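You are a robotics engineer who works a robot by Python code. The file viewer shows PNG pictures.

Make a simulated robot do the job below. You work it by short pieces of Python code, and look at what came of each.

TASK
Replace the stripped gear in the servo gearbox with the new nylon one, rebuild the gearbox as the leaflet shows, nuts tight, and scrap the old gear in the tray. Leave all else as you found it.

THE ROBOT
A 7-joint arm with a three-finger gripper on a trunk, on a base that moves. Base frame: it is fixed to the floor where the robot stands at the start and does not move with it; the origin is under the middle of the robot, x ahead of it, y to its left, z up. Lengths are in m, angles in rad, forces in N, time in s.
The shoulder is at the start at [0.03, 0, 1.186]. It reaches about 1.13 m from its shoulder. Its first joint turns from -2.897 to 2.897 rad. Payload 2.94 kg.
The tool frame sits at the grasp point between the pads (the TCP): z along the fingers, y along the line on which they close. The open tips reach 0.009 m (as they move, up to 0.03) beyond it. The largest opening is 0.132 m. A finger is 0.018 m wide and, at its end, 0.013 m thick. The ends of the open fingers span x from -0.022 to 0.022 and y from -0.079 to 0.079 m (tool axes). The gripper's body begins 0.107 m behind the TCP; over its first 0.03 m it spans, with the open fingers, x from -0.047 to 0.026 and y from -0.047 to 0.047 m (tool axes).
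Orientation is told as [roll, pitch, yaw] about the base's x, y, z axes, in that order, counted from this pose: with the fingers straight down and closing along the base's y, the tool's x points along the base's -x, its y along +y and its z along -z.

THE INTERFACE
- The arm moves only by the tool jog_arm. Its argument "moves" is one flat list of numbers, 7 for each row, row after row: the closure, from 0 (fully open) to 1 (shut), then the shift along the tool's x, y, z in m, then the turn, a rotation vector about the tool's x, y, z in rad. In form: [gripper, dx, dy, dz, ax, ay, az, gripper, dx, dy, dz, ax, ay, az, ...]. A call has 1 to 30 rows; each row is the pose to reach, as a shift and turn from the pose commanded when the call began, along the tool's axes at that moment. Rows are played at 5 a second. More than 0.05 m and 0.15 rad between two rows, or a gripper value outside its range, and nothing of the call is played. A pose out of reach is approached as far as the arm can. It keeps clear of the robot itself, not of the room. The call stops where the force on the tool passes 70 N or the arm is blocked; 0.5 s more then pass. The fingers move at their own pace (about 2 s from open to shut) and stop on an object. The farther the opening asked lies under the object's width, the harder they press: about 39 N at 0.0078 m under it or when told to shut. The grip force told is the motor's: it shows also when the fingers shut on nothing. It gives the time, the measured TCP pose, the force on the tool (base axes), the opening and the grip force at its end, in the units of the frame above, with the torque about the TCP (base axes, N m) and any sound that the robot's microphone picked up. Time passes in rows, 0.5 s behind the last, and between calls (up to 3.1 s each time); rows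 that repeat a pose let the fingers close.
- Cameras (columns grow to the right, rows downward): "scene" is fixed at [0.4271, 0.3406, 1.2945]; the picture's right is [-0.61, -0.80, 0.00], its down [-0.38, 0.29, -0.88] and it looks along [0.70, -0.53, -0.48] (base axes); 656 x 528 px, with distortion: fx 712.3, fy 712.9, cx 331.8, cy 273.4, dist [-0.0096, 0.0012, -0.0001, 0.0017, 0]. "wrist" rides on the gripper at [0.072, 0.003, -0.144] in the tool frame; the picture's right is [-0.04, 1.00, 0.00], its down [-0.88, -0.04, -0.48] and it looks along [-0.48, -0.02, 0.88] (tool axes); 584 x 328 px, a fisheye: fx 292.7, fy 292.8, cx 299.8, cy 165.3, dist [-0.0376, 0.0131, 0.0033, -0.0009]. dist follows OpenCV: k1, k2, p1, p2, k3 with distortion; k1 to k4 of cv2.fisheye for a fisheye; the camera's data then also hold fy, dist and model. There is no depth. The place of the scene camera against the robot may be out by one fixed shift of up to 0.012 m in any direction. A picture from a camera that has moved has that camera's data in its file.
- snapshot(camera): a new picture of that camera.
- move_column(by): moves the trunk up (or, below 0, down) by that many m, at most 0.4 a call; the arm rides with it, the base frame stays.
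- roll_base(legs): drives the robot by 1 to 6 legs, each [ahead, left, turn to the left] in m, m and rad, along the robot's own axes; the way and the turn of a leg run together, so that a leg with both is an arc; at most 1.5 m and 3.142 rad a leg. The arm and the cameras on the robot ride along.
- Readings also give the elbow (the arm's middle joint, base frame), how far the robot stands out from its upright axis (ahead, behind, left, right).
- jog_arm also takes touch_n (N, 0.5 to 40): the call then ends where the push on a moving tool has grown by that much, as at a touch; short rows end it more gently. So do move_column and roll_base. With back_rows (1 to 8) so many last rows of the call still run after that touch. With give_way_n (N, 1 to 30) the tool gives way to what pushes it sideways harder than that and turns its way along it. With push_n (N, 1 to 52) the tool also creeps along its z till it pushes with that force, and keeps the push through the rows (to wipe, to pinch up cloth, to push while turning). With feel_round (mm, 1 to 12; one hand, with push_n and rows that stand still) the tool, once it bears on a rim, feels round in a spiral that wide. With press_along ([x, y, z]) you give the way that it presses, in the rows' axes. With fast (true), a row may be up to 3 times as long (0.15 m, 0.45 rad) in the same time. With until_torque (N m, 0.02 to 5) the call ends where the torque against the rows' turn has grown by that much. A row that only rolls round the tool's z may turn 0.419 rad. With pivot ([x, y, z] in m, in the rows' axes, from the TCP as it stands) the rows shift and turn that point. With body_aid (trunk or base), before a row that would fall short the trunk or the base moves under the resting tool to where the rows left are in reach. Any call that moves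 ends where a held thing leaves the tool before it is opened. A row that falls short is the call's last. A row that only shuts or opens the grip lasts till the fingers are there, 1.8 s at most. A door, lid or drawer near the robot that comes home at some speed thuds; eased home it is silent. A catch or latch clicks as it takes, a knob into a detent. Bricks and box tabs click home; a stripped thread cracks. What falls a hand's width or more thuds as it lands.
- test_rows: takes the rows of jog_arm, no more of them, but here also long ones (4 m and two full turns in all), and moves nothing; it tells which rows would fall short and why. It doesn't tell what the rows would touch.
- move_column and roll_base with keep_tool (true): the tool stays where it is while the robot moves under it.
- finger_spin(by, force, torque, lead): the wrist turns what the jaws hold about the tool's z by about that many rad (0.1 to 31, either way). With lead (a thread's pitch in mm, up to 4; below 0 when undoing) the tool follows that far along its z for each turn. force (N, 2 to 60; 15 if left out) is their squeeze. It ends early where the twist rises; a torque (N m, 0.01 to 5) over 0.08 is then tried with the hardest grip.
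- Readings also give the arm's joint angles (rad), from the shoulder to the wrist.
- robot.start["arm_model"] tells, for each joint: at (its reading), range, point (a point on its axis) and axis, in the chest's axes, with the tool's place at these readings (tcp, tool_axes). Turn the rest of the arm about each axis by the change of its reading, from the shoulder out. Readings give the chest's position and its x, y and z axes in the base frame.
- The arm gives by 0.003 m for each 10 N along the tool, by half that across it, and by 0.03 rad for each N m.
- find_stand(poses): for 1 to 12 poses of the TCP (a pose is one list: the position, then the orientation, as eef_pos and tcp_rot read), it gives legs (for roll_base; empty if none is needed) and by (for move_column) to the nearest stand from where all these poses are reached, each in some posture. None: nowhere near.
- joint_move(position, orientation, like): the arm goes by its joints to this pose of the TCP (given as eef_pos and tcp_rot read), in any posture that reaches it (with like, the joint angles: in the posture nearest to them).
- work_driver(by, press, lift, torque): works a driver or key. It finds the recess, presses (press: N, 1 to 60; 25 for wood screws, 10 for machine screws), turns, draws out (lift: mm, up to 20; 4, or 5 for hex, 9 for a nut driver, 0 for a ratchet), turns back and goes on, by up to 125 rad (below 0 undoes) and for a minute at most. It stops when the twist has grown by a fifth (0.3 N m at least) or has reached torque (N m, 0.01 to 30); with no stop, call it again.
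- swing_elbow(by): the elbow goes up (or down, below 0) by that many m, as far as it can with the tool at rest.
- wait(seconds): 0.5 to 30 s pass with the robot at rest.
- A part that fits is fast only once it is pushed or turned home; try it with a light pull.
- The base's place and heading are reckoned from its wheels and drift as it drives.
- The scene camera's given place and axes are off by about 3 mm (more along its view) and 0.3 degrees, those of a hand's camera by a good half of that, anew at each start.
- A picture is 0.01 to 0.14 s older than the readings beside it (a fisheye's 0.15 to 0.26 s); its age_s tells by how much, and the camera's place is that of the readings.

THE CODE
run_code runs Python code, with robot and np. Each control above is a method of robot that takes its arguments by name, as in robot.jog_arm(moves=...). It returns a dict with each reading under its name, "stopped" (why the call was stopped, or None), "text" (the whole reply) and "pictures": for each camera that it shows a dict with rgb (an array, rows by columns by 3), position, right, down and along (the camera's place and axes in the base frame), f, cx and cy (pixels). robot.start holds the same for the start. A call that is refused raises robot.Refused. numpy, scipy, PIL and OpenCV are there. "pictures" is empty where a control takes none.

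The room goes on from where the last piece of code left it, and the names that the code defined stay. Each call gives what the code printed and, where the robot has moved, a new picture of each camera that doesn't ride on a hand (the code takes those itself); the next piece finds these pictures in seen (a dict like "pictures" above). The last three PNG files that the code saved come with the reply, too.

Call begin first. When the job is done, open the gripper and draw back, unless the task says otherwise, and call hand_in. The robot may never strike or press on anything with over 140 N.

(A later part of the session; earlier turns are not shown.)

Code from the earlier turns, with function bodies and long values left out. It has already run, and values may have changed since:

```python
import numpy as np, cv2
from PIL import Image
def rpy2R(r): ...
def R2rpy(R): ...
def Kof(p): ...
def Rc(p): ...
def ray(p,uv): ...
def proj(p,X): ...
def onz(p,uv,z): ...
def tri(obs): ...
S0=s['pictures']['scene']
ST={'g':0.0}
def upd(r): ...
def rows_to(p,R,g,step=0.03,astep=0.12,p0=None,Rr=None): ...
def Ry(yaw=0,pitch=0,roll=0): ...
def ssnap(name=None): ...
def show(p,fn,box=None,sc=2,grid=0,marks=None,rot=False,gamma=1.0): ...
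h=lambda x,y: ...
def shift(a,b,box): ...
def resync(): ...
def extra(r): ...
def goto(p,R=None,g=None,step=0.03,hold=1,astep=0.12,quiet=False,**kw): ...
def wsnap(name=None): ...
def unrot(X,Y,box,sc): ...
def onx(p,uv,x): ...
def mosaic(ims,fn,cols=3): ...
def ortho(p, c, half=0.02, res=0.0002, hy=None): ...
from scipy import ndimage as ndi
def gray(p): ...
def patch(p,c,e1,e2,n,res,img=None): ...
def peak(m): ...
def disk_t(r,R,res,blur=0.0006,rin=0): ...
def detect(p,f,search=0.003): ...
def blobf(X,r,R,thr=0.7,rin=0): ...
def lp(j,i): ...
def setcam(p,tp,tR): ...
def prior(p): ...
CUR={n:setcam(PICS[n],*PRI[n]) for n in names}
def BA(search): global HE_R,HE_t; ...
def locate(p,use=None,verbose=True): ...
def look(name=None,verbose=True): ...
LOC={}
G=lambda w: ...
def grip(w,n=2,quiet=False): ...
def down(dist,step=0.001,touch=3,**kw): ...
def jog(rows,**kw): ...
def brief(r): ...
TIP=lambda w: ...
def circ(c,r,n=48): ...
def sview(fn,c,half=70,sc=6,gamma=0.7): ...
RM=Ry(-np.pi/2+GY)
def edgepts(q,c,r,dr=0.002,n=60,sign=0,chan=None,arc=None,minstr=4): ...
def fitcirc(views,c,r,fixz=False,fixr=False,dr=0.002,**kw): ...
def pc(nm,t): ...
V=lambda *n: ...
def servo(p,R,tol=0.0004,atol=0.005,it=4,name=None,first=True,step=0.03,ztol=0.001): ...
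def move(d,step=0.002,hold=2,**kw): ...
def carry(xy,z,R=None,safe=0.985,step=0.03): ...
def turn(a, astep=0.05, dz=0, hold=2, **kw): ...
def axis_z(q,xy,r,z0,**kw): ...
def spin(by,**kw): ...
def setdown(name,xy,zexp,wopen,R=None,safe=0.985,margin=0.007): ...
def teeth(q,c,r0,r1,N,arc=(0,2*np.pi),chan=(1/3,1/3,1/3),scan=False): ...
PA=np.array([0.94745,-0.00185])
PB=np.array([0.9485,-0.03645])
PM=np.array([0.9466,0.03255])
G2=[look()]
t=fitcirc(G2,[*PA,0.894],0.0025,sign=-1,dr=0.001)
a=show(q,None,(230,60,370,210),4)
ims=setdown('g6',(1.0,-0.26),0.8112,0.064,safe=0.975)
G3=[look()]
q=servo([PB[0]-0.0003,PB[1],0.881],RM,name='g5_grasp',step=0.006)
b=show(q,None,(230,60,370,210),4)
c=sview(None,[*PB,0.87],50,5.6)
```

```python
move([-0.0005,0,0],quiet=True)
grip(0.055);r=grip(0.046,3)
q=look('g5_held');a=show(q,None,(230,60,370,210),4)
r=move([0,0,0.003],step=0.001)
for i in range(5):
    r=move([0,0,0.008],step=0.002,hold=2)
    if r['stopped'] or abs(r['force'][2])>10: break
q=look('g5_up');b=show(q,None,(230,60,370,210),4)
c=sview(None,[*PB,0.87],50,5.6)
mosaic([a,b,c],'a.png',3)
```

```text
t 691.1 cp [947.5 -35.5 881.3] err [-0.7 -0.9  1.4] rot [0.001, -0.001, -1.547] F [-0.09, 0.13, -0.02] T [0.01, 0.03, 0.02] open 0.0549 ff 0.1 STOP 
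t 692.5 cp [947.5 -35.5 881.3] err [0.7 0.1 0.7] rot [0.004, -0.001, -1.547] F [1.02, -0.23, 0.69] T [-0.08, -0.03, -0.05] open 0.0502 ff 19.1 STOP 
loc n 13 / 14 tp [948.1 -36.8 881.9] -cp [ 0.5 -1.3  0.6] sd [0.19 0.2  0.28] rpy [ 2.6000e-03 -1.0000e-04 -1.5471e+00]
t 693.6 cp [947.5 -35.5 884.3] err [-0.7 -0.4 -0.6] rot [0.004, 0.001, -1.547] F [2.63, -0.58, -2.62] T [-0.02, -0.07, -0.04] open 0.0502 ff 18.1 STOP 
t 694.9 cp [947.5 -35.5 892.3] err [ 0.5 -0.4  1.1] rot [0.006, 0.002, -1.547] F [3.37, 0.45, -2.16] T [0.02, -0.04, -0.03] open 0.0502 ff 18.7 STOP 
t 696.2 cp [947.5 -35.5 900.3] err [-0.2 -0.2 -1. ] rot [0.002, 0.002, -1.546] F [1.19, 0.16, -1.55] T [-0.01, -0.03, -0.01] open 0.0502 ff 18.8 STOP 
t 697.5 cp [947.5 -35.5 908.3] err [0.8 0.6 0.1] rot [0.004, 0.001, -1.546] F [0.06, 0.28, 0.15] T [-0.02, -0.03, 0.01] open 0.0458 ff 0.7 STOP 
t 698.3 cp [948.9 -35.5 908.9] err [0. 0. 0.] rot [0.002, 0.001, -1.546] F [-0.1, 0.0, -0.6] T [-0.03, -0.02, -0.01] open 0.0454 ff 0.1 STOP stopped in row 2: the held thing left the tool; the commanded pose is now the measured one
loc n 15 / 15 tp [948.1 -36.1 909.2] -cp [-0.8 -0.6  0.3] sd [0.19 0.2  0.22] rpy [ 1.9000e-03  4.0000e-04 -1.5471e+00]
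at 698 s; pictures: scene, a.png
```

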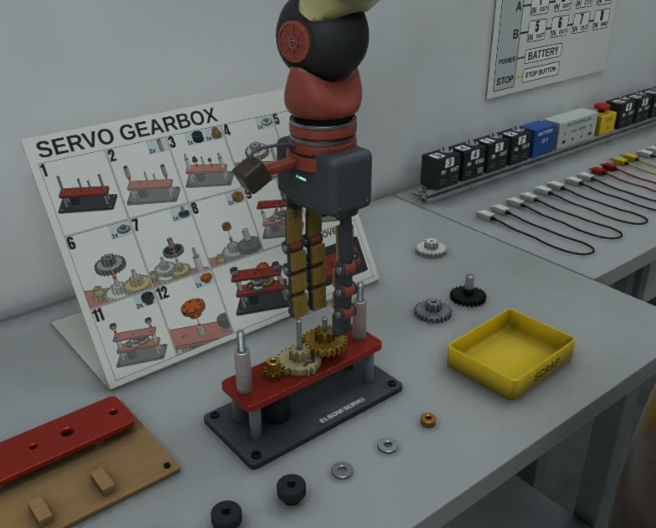

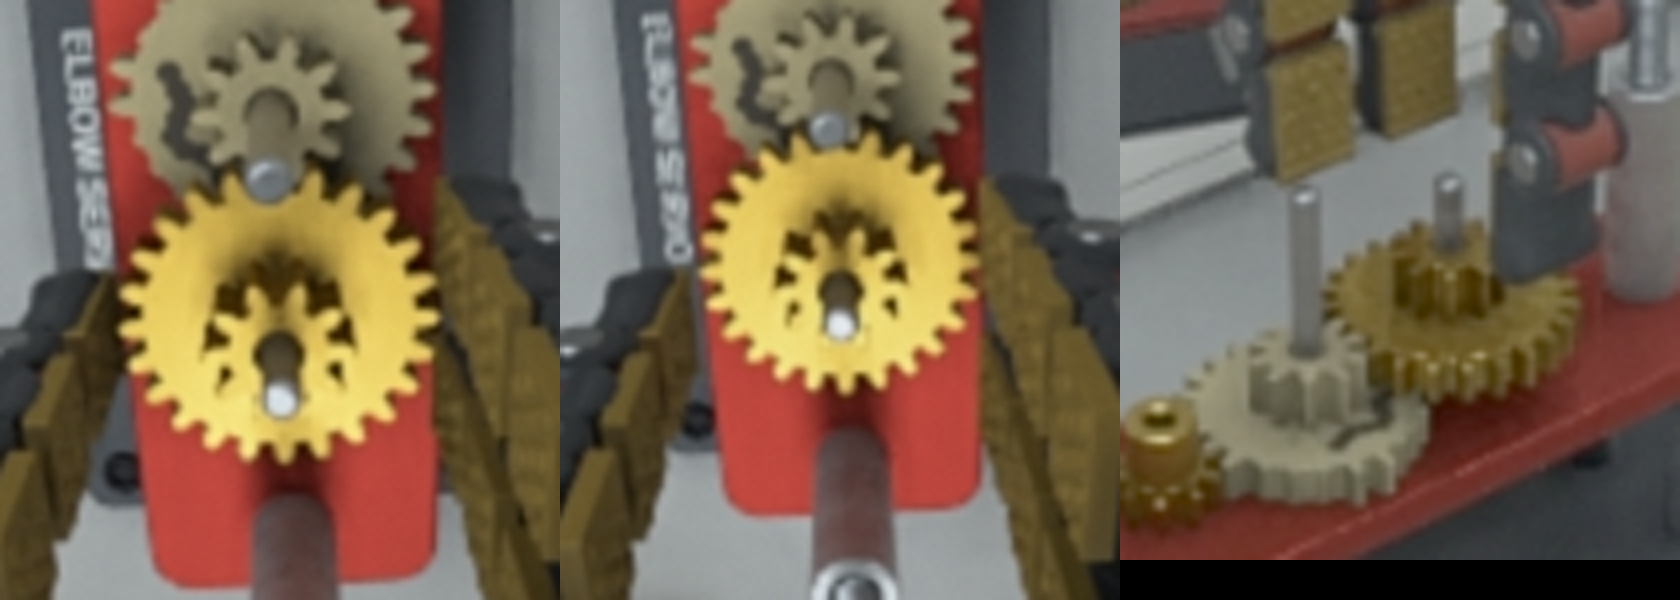

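```python
grip(0.064,quiet=True)
ST['off']=np.array([-0.0002,0.0008,0])
q=servo([PB[0]-0.0003,PB[1],0.8785],RM,name='g5_grasp',step=0.006,it=3)
print(teeth(q,[*PB,0.858],0.0228,0.0248,24,chan=(0,1,0),arc=(np.pi,2*np.pi)))
grip(0.055);r=grip(0.042,3)
q0=look('g5_held');ims=[show(q0,None,(230,60,370,210),4)]
for i in range(5):
    r=move([0,0,0.004],step=0.002,hold=2)
    q=wsnap();print('   slip px',shift(q0,q,(268,125,285,160)),shift(q0,q,(315,125,332,160)))
    if i in(1,4): ims.append(show(q,None,(230,60,370,210),4))
    if r['stopped'] or abs(r['force'][2])>10: break
mosaic(ims,'a.png',3)
sview('b.png',[*PB,0.87],50,7)
```

```text
servo n 13 e [ 0.68 -0.04  0.23] a [-0.1  0.5  4.3] sd [0.18 0.2  0.28]
 servo n 13 e [ 0.88  0.12 -0.05] a [ 1.2  0.4 -3.3] sd [0.17 0.19 0.25]
 servo n 13 e [-0.22 -1.03  0.74] a [ 1.6  0.4 -3.4] sd [0.17 0.19 0.25]
(np.float64(1.45), np.float64(36.7))
t 703.6 cp [949.2 -35.6 878.7] err [-1.   0.2 -0.6] rot [-0.001, -0.001, -1.539] F [-0.05, -0.03, -0.11] T [0.04, -0.07, 0.02] open 0.0554 ff 0.0 STOP 
t 705.2 cp [949.2 -35.6 878.7] err [-1.   0.5 -1.3] rot [0.001, 0.001, -1.539] F [0.24, -0.46, 0.05] T [-0.08, -0.02, -0.03] open 0.0505 ff 36.9 STOP 
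loc n 13 / 14 tp [948.5 -35.8 877.8] -cp [-0.8 -0.2 -0.9] sd [0.17 0.19 0.26] rpy [ 3.4000e-03  6.0000e-04 -1.5391e+00]
t 706.3 cp [949.2 -35.6 882.7] err [-0.  -0.3 -1.4] rot [0.0, 0.004, -1.538] F [0.02, -0.07, -1.38] T [0.03, -0.01, 0.0] open 0.0505 ff 37.6 STOP 
   slip px [ 0.03 -0.02] [-0.01  0.02]
t 707.4 cp [949.2 -35.6 886.7] err [-1.8 -0.2 -1.8] rot [0.002, 0.002, -1.538] F [2.06, -1.18, -1.62] T [0.0, 0.01, -0.05] open 0.0505 ff 37.4 STOP 
   slip px [0.04 0.01] [0.   0.05]
t 708.5 cp [949.2 -35.6 890.7] err [-1.5  0.1 -0.2] rot [0.0, 0.002, -1.538] F [0.25, -0.04, -1.5] T [0.0, 0.04, -0.02] open 0.0505 ff 37.6 STOP 
   slip px [ 0.03 -0.02] [0.01 0.01]
t 709.6 cp [949.2 -35.6 894.7] err [-1.4 -0.2  0.1] rot [0.0, 0.002, -1.538] F [0.04, -0.45, -1.15] T [-0.03, 0.03, 0.03] open 0.0505 ff 37.3 STOP 
   slip px [0.02 0.01] [0.01 0.03]
t 710.7 cp [949.2 -35.6 898.7] err [-1.2 -1.   0.1] rot [0.002, 0.004, -1.538] F [1.46, 0.02, -1.54] T [0.01, 0.01, 0.0] open 0.0505 ff 37.0 STOP 
   slip px [0.03 0.01] [0.02 0.  ]
at 711 s; pictures: scene, a.png, b.png
```

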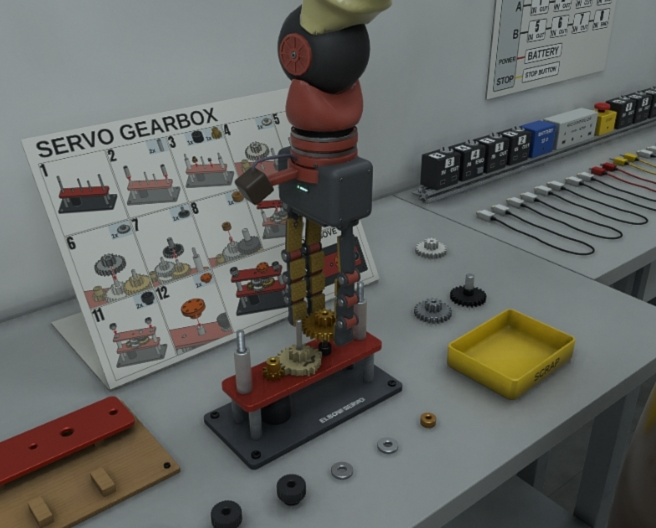

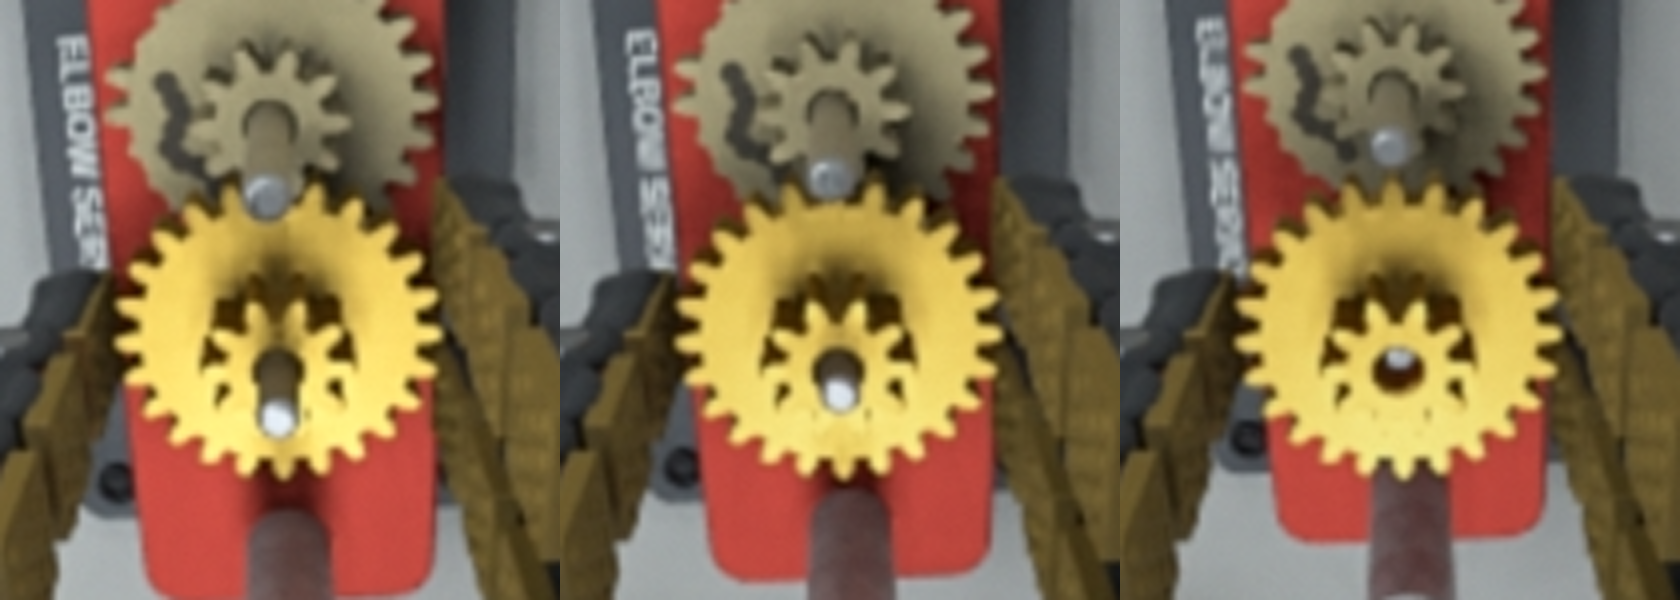

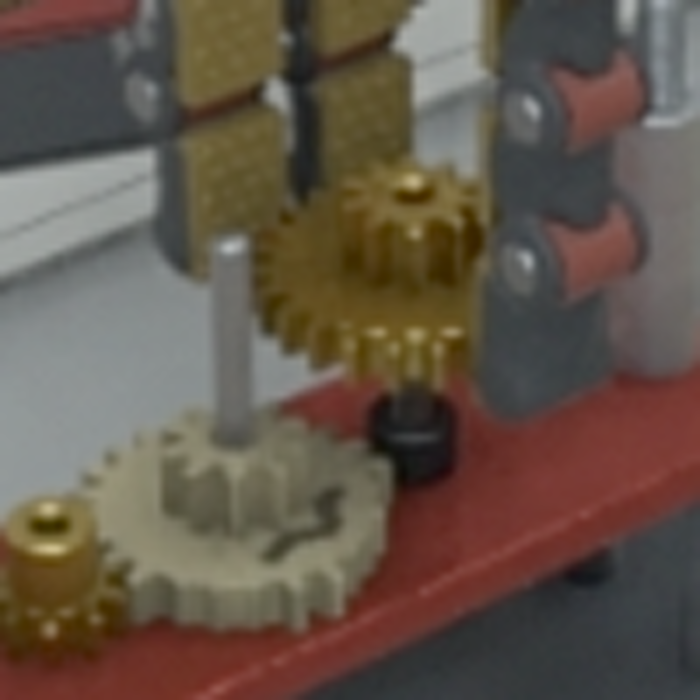

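```python
for i in range(3):
    r=move([0,0,0.008],step=0.002,hold=2)
q=look('g5_up');print('   slip px',shift(q0,q,(268,125,285,160)))
ims=setdown('g5',(1.0,-0.19),0.8098,0.064,safe=0.975)
ST['off']=np.array([0,0.0008,0])
carry((0.948,-0.06),0.945,RM,safe=0.975);G4=[look()]
q=servo([PA[0]-0.0003,PA[1],0.925],RM,it=2,step=0.01);G4.append(q)
mosaic(ims,'a.png',3)
mosaic([ortho(q,[0.947,-0.01,0.848],0.035,0.0002,0.075)[0] for q in G4],'b.png',2)
```

```text
t 712.2 cp [949.2 -35.6 906.7] err [-0.7  0.4 -1.2] rot [0.0, 0.002, -1.538] F [0.04, -1.11, -0.82] T [-0.04, 0.0, -0.03] open 0.0505 ff 36.8 STOP 
t 713.7 cp [949.2 -35.6 914.7] err [-0.4 -1.   0.7] rot [0.0, 0.002, -1.538] F [0.1, 0.18, -1.41] T [-0.01, 0.01, 0.02] open 0.0505 ff 36.4 STOP 
t 715.2 cp [949.2 -35.6 922.7] err [-1.2 -0.5 -0.7] rot [0.0, 0.004, -1.538] F [0.22, -0.08, -0.97] T [-0.01, -0.04, 0.03] open 0.0505 ff 37.1 STOP 
loc n 14 / 14 tp [947.4 -36.9 922. ] -cp [-1.8 -1.3 -0.7] sd [0.21 0.26 0.39] rpy [ 6.0000e-04  1.9000e-03 -1.5392e+00]
   slip px [ 0.02 -0.02]
t 720.3 cp [1000.  -190.   816.8] err [-1.2  0.   0.3] rot [0.002, 0.004, -1.538] F [0.09, -0.27, -2.06] T [-0.04, 0.01, -0.03] open 0.0505 ff 37.0 STOP 
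t 722.6 cp [1000.  -190.   809.6] err [-1.   0.3  0. ] rot [0.0, 0.004, -1.538] F [0.6, 0.0, -2.5] T [-0.01, -0.02, 0.02] open 0.0505 ff 37.5 STOP stopped in row 9: the force on the tool changed by as much as was asked; the commanded pose now lies on the ro
t 723.5 cp [1000.  -190.   809.2] err [-0.7  0.1  0.4] rot [0.0, 0.004, -1.538] F [0.13, 0.2, -1.2] T [-0.02, 0.01, 0.02] open 0.0505 ff 37.7 STOP 
loc n 5 / 5 tp [ 998.  -190.1  845.2] -cp [-2.  -0.1  1. ] sd [0.38 0.12 0.26] rpy [-0.0048  0.0018 -1.5445]
t 731.7 cp [948. -60. 945.] err [-1.6 -0.3 -1.2] rot [0.0, 0.0, -1.543] F [0.49, 0.29, -0.5] T [-0.02, -0.04, 0.02] open 0.0643 ff 0.0 STOP 
loc n 17 / 18 tp [947.1 -61.6 943. ] -cp [-0.9 -1.6 -2. ] sd [0.17 0.28 0.23] rpy [-1.1000e-03  3.0000e-04 -1.5427e+00]
 servo n 16 e [ 1.82  0.05 -0.19] a [-0.7 -1.6  1.4] sd [0.17 0.18 0.22]
 servo n 17 e [0.62 0.66 0.49] a [-0.7 -1.7  1.8] sd [0.16 0.17 0.21]
at 735 s; pictures: scene, a.png, b.png
```

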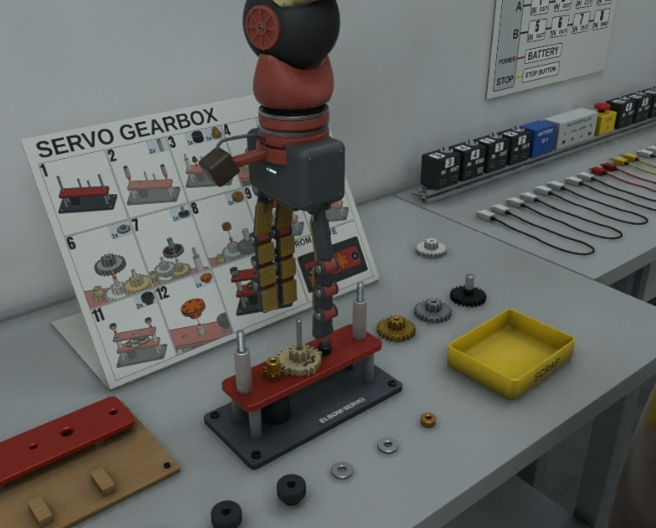

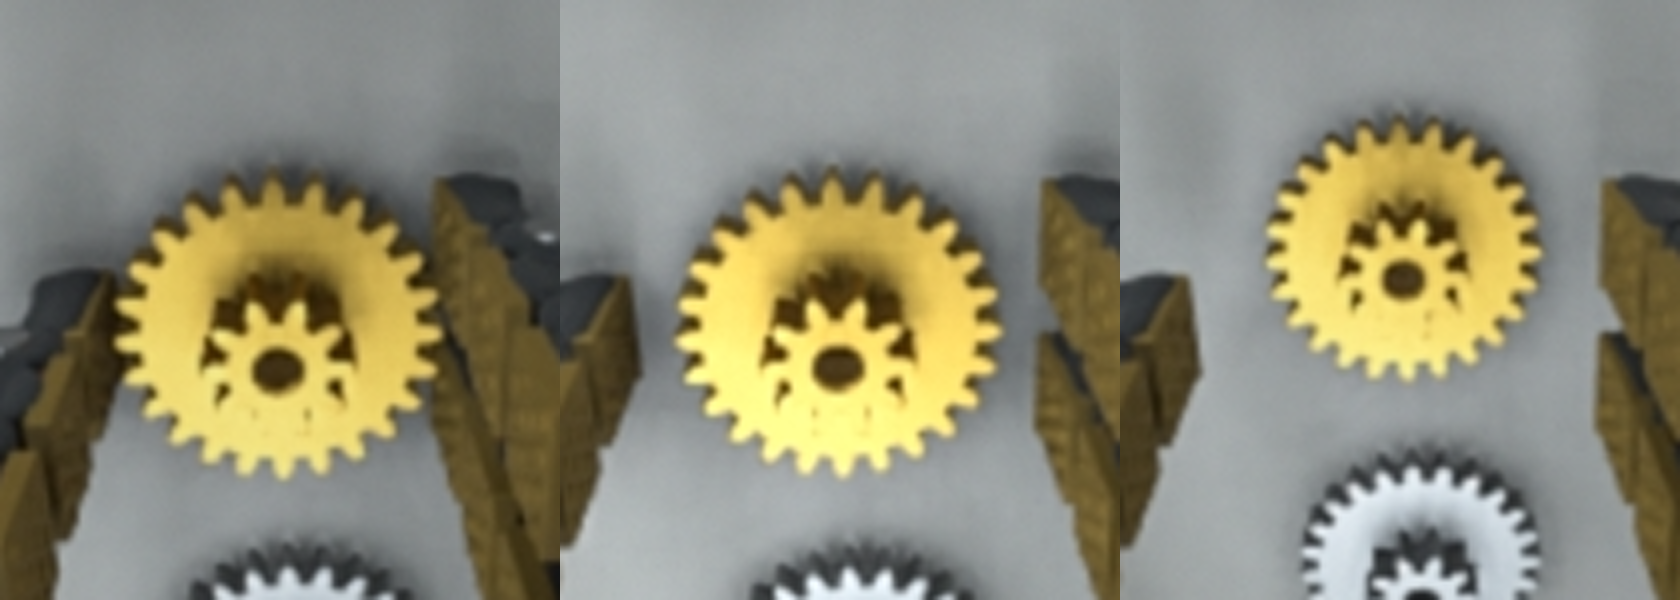

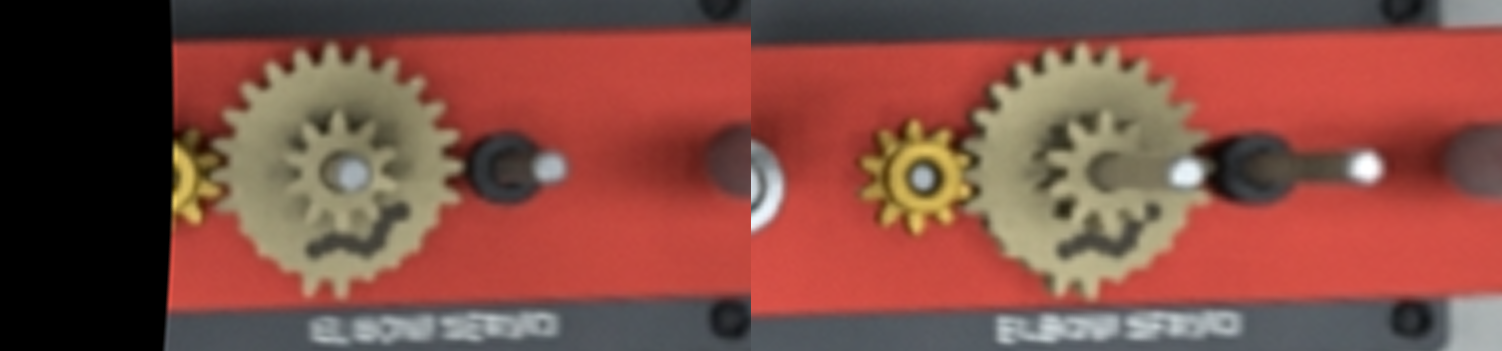

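```python
grip(0.034,quiet=True)
q=servo([PA[0]-0.001,PA[1],0.8797],RM,name='g4_grasp',step=0.006,it=3)
grip(0.027);r=grip(0.014,3)
q0=look('g4_held');ims=[show(q0,None,(230,60,370,210),4)]
for i in range(7):
    r=move([0,0,0.004 if i<2 else 0.011],step=0.002,hold=2)
    q=wsnap()
    if i in(1,6): ims.append(show(q,None,(230,60,370,210),4))
    if r['stopped'] or abs(r['force'][2])>10: break
mosaic(ims,'a.png',3)
sview('b.png',[*PA,0.88],60,6)
tray=[onz(CUR['v2'],h(*uv),0.805) for uv in [(172,82),(327,24),(357,158),(203,209)]];print(np.round(tray,3),np.mean(tray,0))
```

```text
servo n 11 e [-0.26 -0.61  0.77] a [ 0.7 -3.4  1.6] sd [0.23 0.26 0.43]
 servo n 11 e [-0.44 -0.78  0.5 ] a [ 0.2 -2.5  1.7] sd [0.23 0.26 0.42]
 servo n 11 e [-0.22  0.06 -0.54] a [ 0.7 -0.9  2. ] sd [0.23 0.23 0.27]
t 740.3 cp [948.2  -1.4 881.1] err [-0.8  0.8  0.4] rot [-0.003, -0.003, -1.542] F [-0.12, -0.06, 0.19] T [-0.04, -0.01, 0.01] open 0.0274 ff 0.0 STOP 
t 741.7 cp [948.2  -1.4 881.1] err [-1.1 -0.8 -0.4] rot [-0.001, 0.003, -1.544] F [0.0, -0.17, 0.62] T [0.04, 0.06, -0.02] open 0.0213 ff 28.9 STOP 
loc n 11 / 11 tp [946.6  -1.6 881. ] -cp [-1.6 -0.1 -0.1] sd [0.23 0.27 0.42] rpy [-0.0018  0.0033 -1.5441]
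t 742.8 cp [948.2  -1.4 885.1] err [-2.6 -0.3 -0.3] rot [0.001, 0.003, -1.544] F [0.08, 0.08, -0.69] T [0.02, -0.01, -0.01] open 0.0213 ff 29.6 STOP 
t 743.9 cp [948.2  -1.4 889.1] err [-1.3  1.6  0. ] rot [0.001, 0.003, -1.544] F [0.17, -0.24, -0.35] T [-0.02, 0.01, -0.02] open 0.0213 ff 28.9 STOP 
t 745.6 cp [948.2  -1.4 900.1] err [-0.8  0.4  0.6] rot [0.001, 0.004, -1.543] F [-0.26, -0.69, -0.18] T [0.02, 0.0, 0.0] open 0.0213 ff 29.6 STOP 
t 747.3 cp [948.2  -1.4 911.1] err [-1.3 -0.1 -1.2] rot [0.004, 0.001, -1.542] F [-0.1, 3.1, -1.11] T [0.12, -0.01, 0.01] open 0.0213 ff 29.5 STOP 
t 749.0 cp [948.2  -1.4 922.1] err [-1.4  1.2 -0.2] rot [0.004, -0.001, -1.542] F [-0.31, 1.63, -0.64] T [0.05, 0.0, -0.02] open 0.0213 ff 29.1 STOP 
t 750.7 cp [948.2  -1.4 933.1] err [-1.4  0.9 -0.8] rot [0.005, -0.003, -1.542] F [0.19, -0.26, -0.16] T [-0.03, -0.01, 0.0] open 0.0213 ff 29.5 STOP 
t 752.4 cp [948.2  -1.4 944.1] err [-2.2  0.6  0.4] rot [0.005, -0.003, -1.542] F [-0.02, -0.05, -0.12] T [-0.04, -0.01, 0.01] open 0.0213 ff 29.4 STOP 
[[ 0.821 -0.321  0.805]
 [ 0.813 -0.189  0.805]
 [ 0.901 -0.18   0.805]
 [ 0.918 -0.314  0.805]] [ 0.86317237 -0.25087991  0.805     ]
at 752 s; pictures: scene, a.png, b.png
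```

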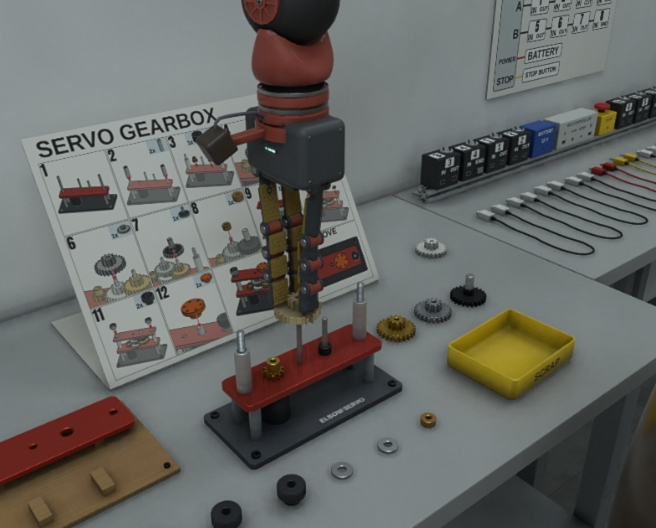

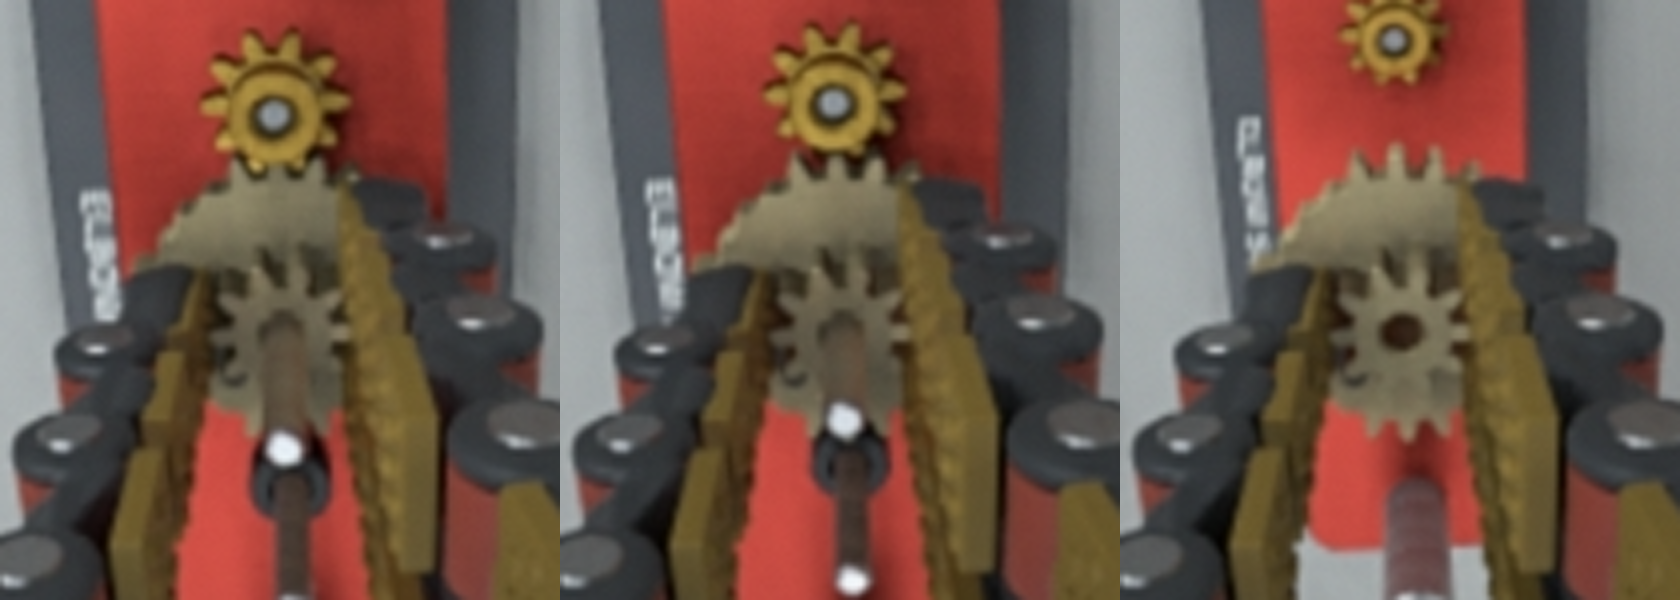

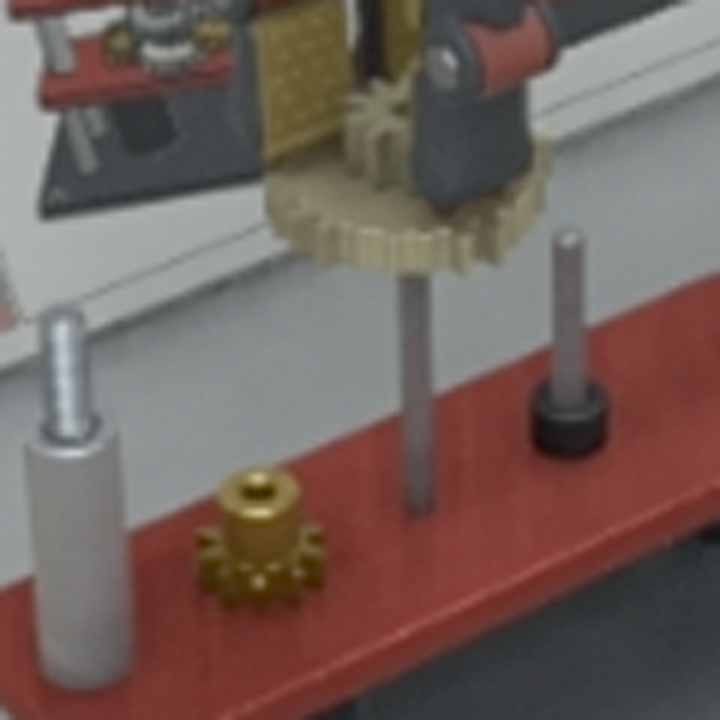

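```python
ims=setdown('old',(0.864,-0.251),0.824,0.034,safe=0.985,margin=0.010)
a=show(LOC['old_left'],None,(150,0,450,250),2.4)
grip(0.066,quiet=True)
print(onz(S0,(431,247),0.79))
carry((1.135,-0.395),0.88,RM,safe=0.95)
q=look('new1')
b=show(q,None,(150,0,450,250),2.4)
mosaic([a,b],'a.png',2)
show(q,'b.png')
print(ST['r']['joint angles'])
```

```text
t 758.3 cp [ 864. -251.  834.] err [-1.1 -2.3  0.1] rot [0.0, -0.003, -1.543] F [0.18, 0.21, -0.63] T [-0.01, -0.02, 0.02] open 0.0213 ff 29.5 STOP 
t 761.0 cp [ 864.  -251.   826.5] err [-1.4  0.3  0. ] rot [0.001, -0.003, -1.543] F [0.7, 0.7, -0.4] T [0.02, -0.01, 0.01] open 0.0213 ff 29.3 STOP stopped in row 11: the force on the tool changed by as much as was asked; the commanded pose now lies on the r
t 762.5 cp [ 864.  -251.   826.1] err [-0.9  0.4 -0. ] rot [0.0, -0.001, -1.543] F [-0.18, -0.35, 0.43] T [0.05, 0.08, 0.04] open 0.0213 ff 29.4 STOP 
loc: no features
[ 1.14404807 -0.40558784  0.79      ]
t 774.4 cp [1135. -395.  880.] err [-2.6 -0.5 -2.2] rot [-0.002, -0.001, -1.545] F [0.35, -0.12, -0.36] T [0.03, 0.01, -0.01] open 0.0663 ff 0.0 STOP 
loc: no features
[0.333, 0.747, 0.476, 1.115, 0.002, 0.798, 1.208]
at 774 s; pictures: scene, a.png, b.png
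```

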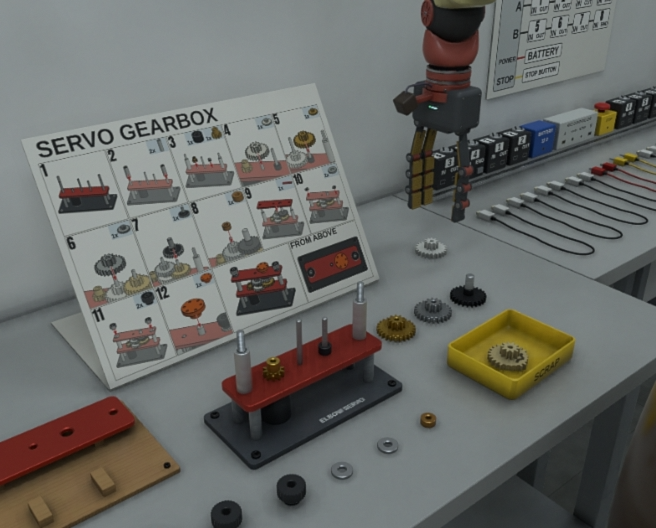

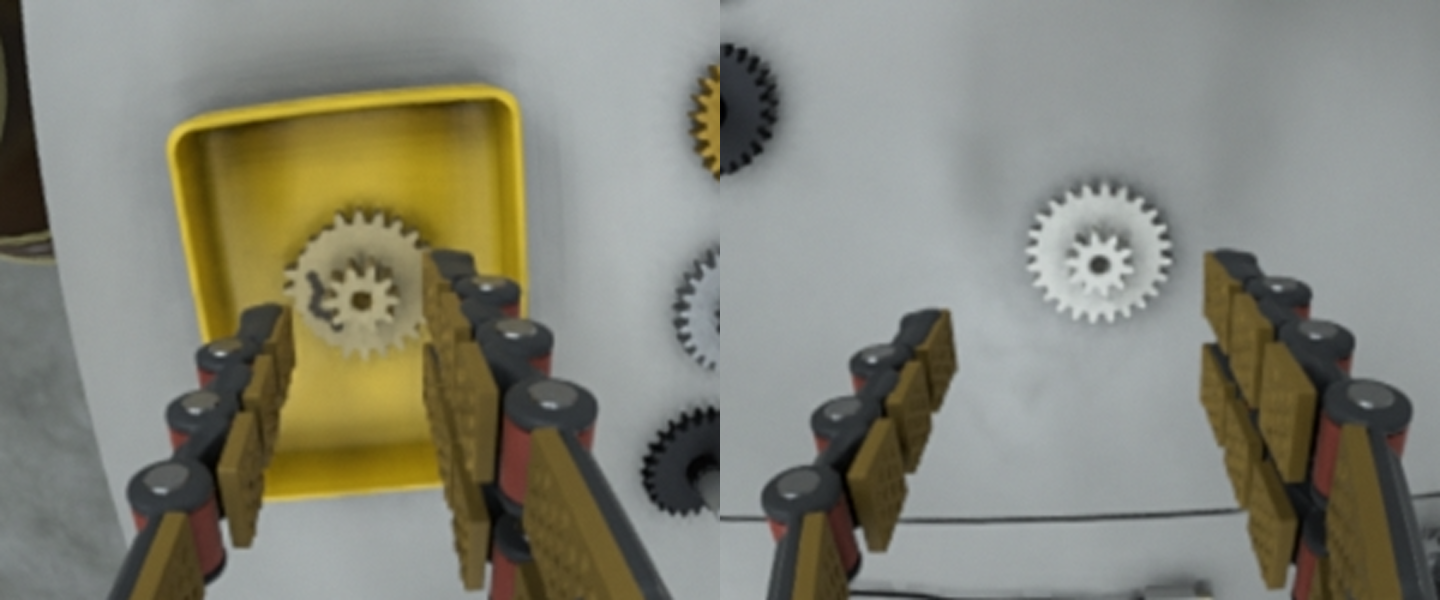

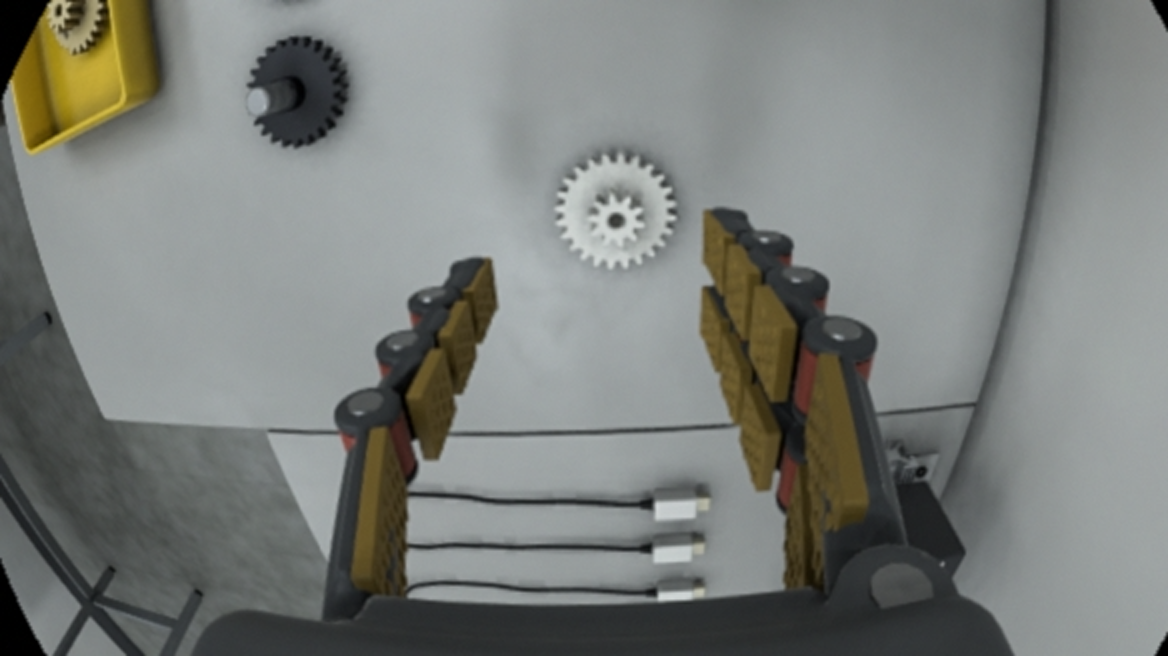

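```python
def gearfit(q,c,R=0.0238,N=24,chan=(1/3,1/3,1/3),sign=1,mask=None,fitz=False):
    # fit centre and phase of a toothed ring at height c[2] by the strength of its tooth harmonic
    from scipy.optimize import minimize
    img=q['rgb'].astype(np.float32)@np.array(chan,np.float32)*sign
    a=np.linspace(0,2*np.pi,480,endpoint=False);rs=R+np.array([-0.0007,0,0.0007])
    w=np.ones(len(a)) if mask is None else mask(a)*1.0
    def prof(cc):
        P=np.array(cc)+rs[None,:,None]*np.c_[np.cos(a),np.sin(a),0*a][:,None,:]
        uv=proj(q,P.reshape(-1,3))
        I=ndi.map_coordinates(img,[uv[:,1],uv[:,0]],order=1,mode='nearest').reshape(len(a),-1).mean(1)
        I=I-ndi.uniform_filter1d(I,480//N,mode='wrap')
        I=I/(np.sqrt(ndi.uniform_filter1d(I*I,2*480//N,mode='wrap'))+3)
        return np.sum(w*I*np.exp(1j*N*a))/w.sum()
    f=lambda x:-abs(prof([c[0]+x[0]*1e-3,c[1]+x[1]*1e-3,c[2]]))
    g=min(((f((i,j)),i,j) for i in np.arange(-2,2.1,0.5) for j in np.arange(-2,2.1,0.5)))
    o=minimize(f,g[1:],method='Nelder-Mead',options=dict(xatol=0.01,fatol=1e-5,initial_simplex=np.array(g[1:])+np.array([[0,0],[.3,0],[0,.3]])))
    cc=np.array([c[0]+o.x[0]*1e-3,c[1]+o.x[1]*1e-3,c[2]]);z=prof(cc)
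    return cc,np.degrees(np.angle(z))/N%(360/N),abs(z)
def pg(nm,t): print(nm,np.round(t[0]*1000,2),'phase',round(t[1],2),'q',round(t[2],2))
ZT=0.780
c0=onz(q,h(616,220),ZT+0.0195);print(c0)
t=gearfit(q,[c0[0],c0[1],ZT+0.008]);pg('wheel',t)
t2=gearfit(q,[c0[0],c0[1],ZT+0.0195],0.0098,10);pg('pinion',t2)
goto([c0[0],c0[1],0.835],RM,hold=2)
q=look('new2')
t=gearfit(q,[c0[0],c0[1],ZT+0.008]);pg('wheel',t)
t2=gearfit(q,[c0[0],c0[1],ZT+0.0195],0.0098,10);pg('pinion',t2)
print(q['tp'],R2rpy(q['tR']))
Image.fromarray(ortho(q,t[0],0.035,0.0001)[0]).save('a.png')
for nm,c,z0,ch in [('g6_held',PA,0.8595,(0,.5,.5)),('g5_held',PB,0.850,(0,1,0))]:
    qq=LOC[nm]
    for dz in (0.007,0.008,0.009):
        t=gearfit(qq,[*c,z0+dz],chan=ch);pg(nm,t)
    for dz in (0.018,0.019,0.020):
        t=gearfit(qq,[*c,z0+dz],0.0098,10,chan=ch);pg(nm+' pinion',t)
```

```text
[ 1.14028922 -0.39280676  0.7995    ]
wheel [1140.26 -393.28  788.  ] phase 9.53 q 0.63
pinion [1140.28 -393.41  799.5 ] phase 27.74 q 0.59
t 775.3 cp [1140.3 -392.8  835. ] err [-2.  -0.8 -1.2] rot [-0.002, -0.001, -1.545] F [0.21, -0.53, -0.33] T [-0.05, -0.05, -0.03] open 0.0663 ff 0.0 STOP 
loc: no features
wheel [1139.73 -393.07  788.  ] phase 9.48 q 0.64
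pinion [1139.75 -393.22  799.5 ] phase 27.68 q 0.58
[ 1.13901204 -0.39418637  0.83404666] [-1.43089170e-03 -3.91855585e-04 -1.54427422e+00]
g6_held [947.5   -2.43 866.5 ] phase 3.61 q 0.65
g6_held [947.5  -2.  867.5] phase 3.62 q 0.65
g6_held [947.5   -1.57 868.5 ] phase 3.63 q 0.64
g6_held pinion [9.4724e+02 4.9000e-01 8.7750e+02] phase 20.88 q 0.43
g6_held pinion [948.14  -2.5  878.5 ] phase 5.97 q 0.4
g6_held pinion [948.1   -2.05 879.5 ] phase 5.83 q 0.4
g5_held [948.76 -36.46 857.  ] phase 1.18 q 0.63
g5_held [948.75 -36.01 858.  ] phase 1.19 q 0.62
g5_held [948.74 -35.56 859.  ] phase 1.2 q 0.62
g5_held pinion [948.89 -37.2  868.  ] phase 2.07 q 0.39
g5_held pinion [948.85 -36.74 869.  ] phase 1.93 q 0.39
g5_held pinion [948.83 -36.29 870.  ] phase 1.81 q 0.39
at 775 s; pictures: scene, a.png
```

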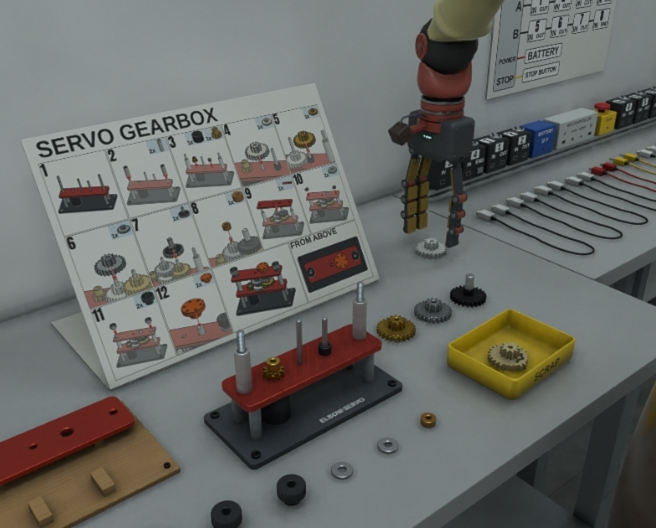

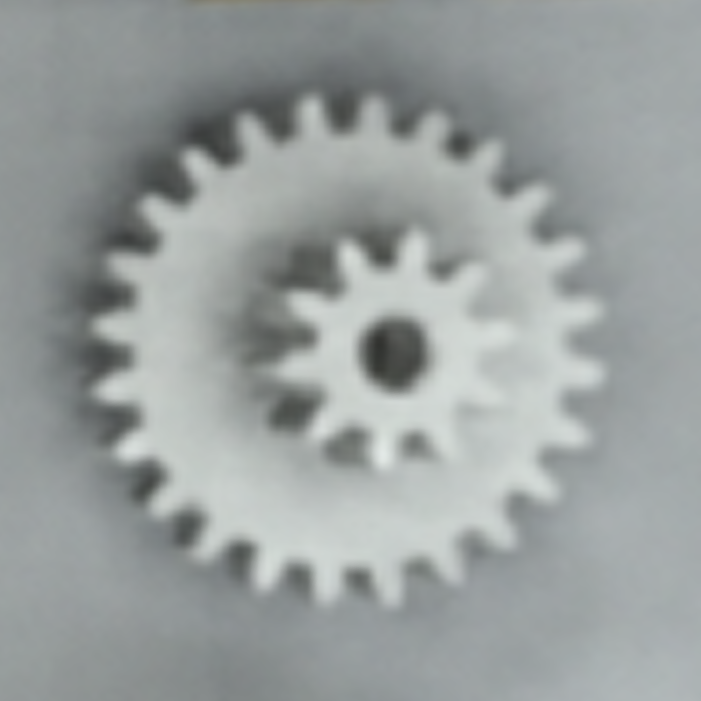

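```python
def center_on(meas,R,z,it=4,tol=0.0004,bias=(0,0)):
    # meas(q)-> world xy of the part; keeps the tool's axis on it
    for k in range(it):
        q=look(verbose=False);c=meas(q)
        zt=c[2];ax=q['tp']+q['tR'][:,2]*(zt-q['tp'][2])/q['tR'][2,2]
        e=np.r_[c[:2]-ax[:2]-np.array(bias),0];print(' centre e',np.round(e*1000,2),'tp',np.round(q['tp']*1000,1),'rpy',np.round(R2rpy(q['tR']),4))
        if (np.hypot(*e[:2])<tol and abs(ST['cp'][2]-z)<1e-4) or k==it-1: break
        tgt=ST['cp']+e*(1 if k==0 else 0.7);tgt[2]=z
        goto(tgt,R,step=0.006,hold=2,quiet=True)
    return q,c
Rn=Ry(-np.pi/2+np.radians(-5.5))
goto(ST['cp'],Rn,quiet=True);grip(0.06,quiet=True)
cN=np.array([1.1397,-0.3931,ZT+0.008])
q,c=center_on(lambda q:gearfit(q,cN)[0],Rn,0.8145,bias=(0.0003,0))
r=down(0.008,0.0005,1.5)
r=move([0,0,0.0003],hold=2)
q,c=center_on(lambda q:gearfit(q,cN)[0],Rn,ST['cp'][2],it=1,bias=(0.0003,0))
grip(0.055);r=grip(0.042,3)
q0=look('gn_held');pg('held',gearfit(q0,cN))
r=move([0,0,0.02],step=0.002)
q=look('gn_up');print('   slip px',shift(q0,q,(268,125,285,160)))
mosaic([show(k,None,(230,60,370,210),4) for k in (q0,q)],'a.png',2)
```

```text
centre e [ 2.28 -0.5   0.  ] tp [1138.9 -394.   834.2] rpy [-2.4000e-03  1.4000e-03 -1.6674e+00]
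 centre e [ 0.1  -0.33  0.  ] tp [1140.7 -393.1  813.3] rpy [-2.3000e-03  9.0000e-04 -1.6678e+00]
t 781.8 cp [1142.6 -393.3  809.9] err [-2.2  0.6  0. ] rot [-0.003, 0.003, -1.668] F [0.0, -0.5, -0.6] T [-0.01, -0.03, 0.02] open 0.0604 ff 0.0 STOP stopped in row 10: the force on the tool changed by as much as was asked; the commanded pose now lies on the r
t 782.5 cp [1142.6 -393.3  810.2] err [-2.1  0.6 -0.2] rot [-0.003, 0.003, -1.668] F [-0.02, 0.18, 0.06] T [0.05, 0.0, 0.0] open 0.0604 ff 0.1 STOP 
 centre e [0.12 0.25 0.  ] tp [1141.1 -393.9  809.4] rpy [-0.0019  0.0017 -1.6676]
t 783.5 cp [1142.6 -393.3  810.2] err [-2.7  0.7  0. ] rot [0.001, 0.0, -1.668] F [-0.04, 0.05, 0.35] T [0.0, 0.0, 0.0] open 0.0552 ff 0.0 STOP 
t 784.9 cp [1142.6 -393.3  810.2] err [-1.7 -0.3 -0.5] rot [-0.001, 0.001, -1.668] F [-0.01, 0.31, 0.36] T [-0.01, 0.01, 0.0] open 0.0505 ff 37.0 STOP 
loc: no features
held [1141.15 -393.57  788.  ] phase 9.6 q 0.61
t 787.6 cp [1142.6 -393.3  830.2] err [-2.4 -0.2 -0.2] rot [-0.001, 0.001, -1.668] F [0.03, -0.27, -0.23] T [0.03, 0.01, -0.02] open 0.0505 ff 37.0 STOP 
loc: no features
   slip px [ 0.09 -0.1 ]
at 788 s; pictures: scene, a.png
```

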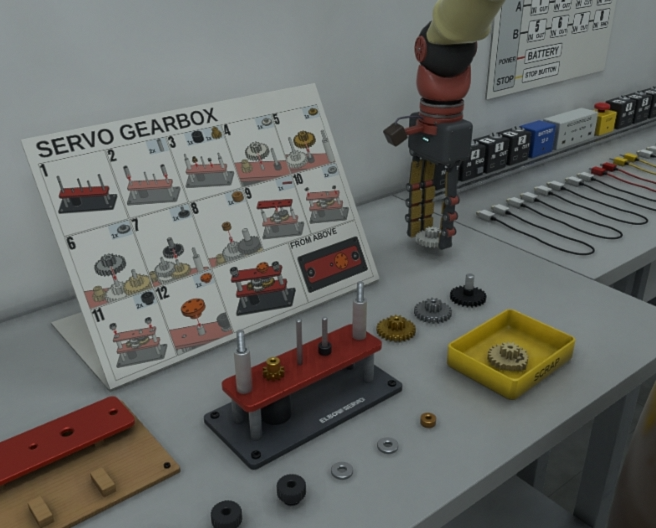

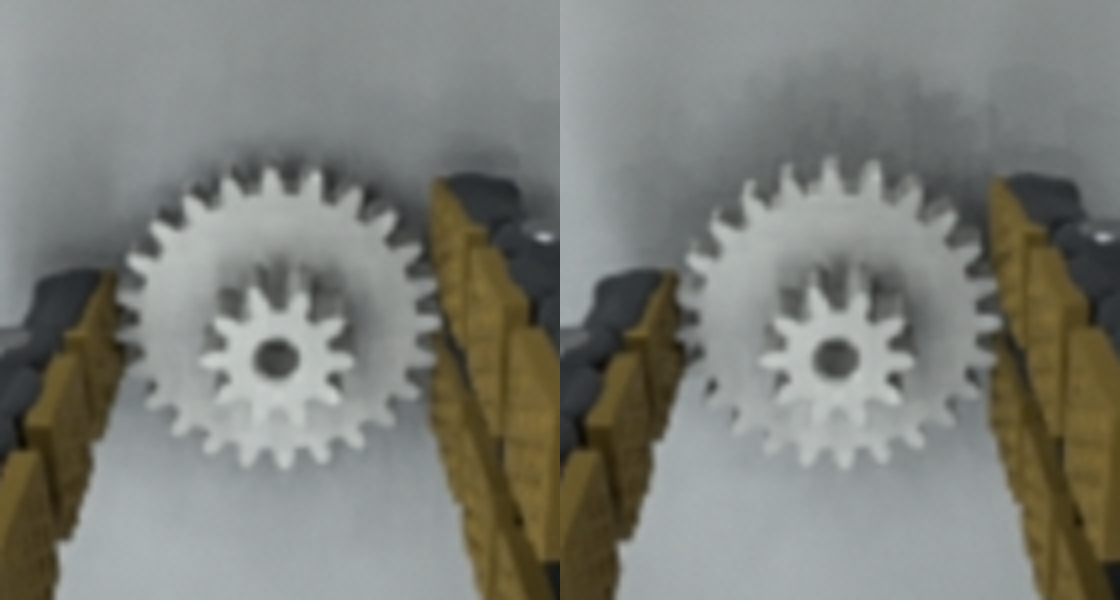

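```python
def inhand_gear(q,depth,**kw):
    # view in a frame where the tool sits at the origin with yaw -90deg
    Rz=Ry(-np.pi/2);qq=setcam(q,np.zeros(3),Rz)
    t=gearfit(qq,[0.0003,0,-depth],**kw)
    return Rz.T@t[0],t[1],t[2]
o,ph,qual=inhand_gear(q0,0.0218);print(np.round(o*1000,2),ph,qual)
print(inhand_gear(q0,0.0103,R=0.0098,N=10))
print('ref g6',inhand_gear(LOC['g6_held'],0.8909-0.8675,chan=(0,.5,.5)),'ref g5',inhand_gear(LOC['g5_held'],0.8778-0.858,chan=(0,1,0)))
OFFH=o.copy()
def over(xy,off,z,R,**kw):
    d=R@off
    return servo([xy[0]-d[0],xy[1]-d[1],z],R,**kw)
goto([1.12,-0.39,0.96],quiet=True)
ST['off']=np.array([0.0008,0.0008,0.0005])
goto([1.0,-0.2,0.975],RM,quiet=True,hold=0)
carry((0.948,-0.045),0.955,RM,safe=0.975)
q=look('pre_n');pg('motor',gearfit(q,[*PM,0.8475],0.0098,10,chan=(0,1,0)))
goto([PA[0]+0.0008,PA[1]+0.0008,0.955],quiet=True)
q=over(PA,OFFH,0.928,RM,step=0.008,it=6,tol=0.00035,name='n_over')
pg('motor',gearfit(q,[*PM,0.8475],0.0098,10,chan=(0,1,0)));print(inhand_gear(q,0.0218,chan=(0,.5,.5)))
mosaic([show(q,None,(230,40,370,210),4),sview(None,[*PA,0.89],50,6.8)],'a.png',2)
```

```text
[ 0.57  0.19 21.8 ] 0.13870709400399772 0.612850490372249
(array([0.00041786, 0.00021832, 0.0103    ]), np.float64(33.401899374015024), np.float64(0.5833194623784959))
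ref g6 (array([-0.00070079,  0.00020818,  0.0234    ]), np.float64(1.8116036785715508), np.float64(0.6476088377410131)) ref g5 (array([-0.00022213,  0.00021053,  0.0198    ]), np.float64(14.42053193808389), np.float64(0.6228934095656071))
t 795.4 cp [948. -45. 955.] err [-2.4  1.5  0.7] rot [0.0, 0.0, -1.541] F [-0.11, -0.09, -0.29] T [-0.04, 0.03, 0.0] open 0.0505 ff 37.4 STOP 
loc n 17 / 17 tp [944.9 -44.3 956.6] -cp [-3.1  0.7  1.6] sd [0.2  0.29 0.36] rpy [ 7.0000e-04 -2.8000e-03 -1.5406e+00]
motor [946.75  32.22 847.5 ] phase 1.59 q 0.63
 servo n 16 e [ 0.87 -0.07  0.38] a [ 2.2 -1.7 -1.6] sd [0.17 0.18 0.23]
 servo n 16 e [-0.94 -0.44  0.09] a [ 2.2 -0.1 -1.2] sd [0.17 0.19 0.22]
 servo n 16 e [ 0.62 -0.08 -0.19] a [ 1.8 -0.6 -1.8] sd [0.17 0.17 0.22]
 servo n 16 e [ 0.31 -0.31 -0.1 ] a [ 2.2 -0.4 -1. ] sd [0.17 0.17 0.21]
 servo n 16 e [-0.37  1.1   0.28] a [ 2.8  1.4 -0.7] sd [0.21 0.26 0.29]
 servo n 16 e [-0.19  0.16 -0.66] a [ 1.8  0.2 -1.4] sd [0.17 0.17 0.24]
motor [946.47  31.9  847.5 ] phase 1.61 q 0.57
(array([0.00053194, 0.00020084, 0.0218    ]), np.float64(0.15738367327535555), np.float64(0.6359765664879823))
at 801 s; pictures: scene, a.png
```

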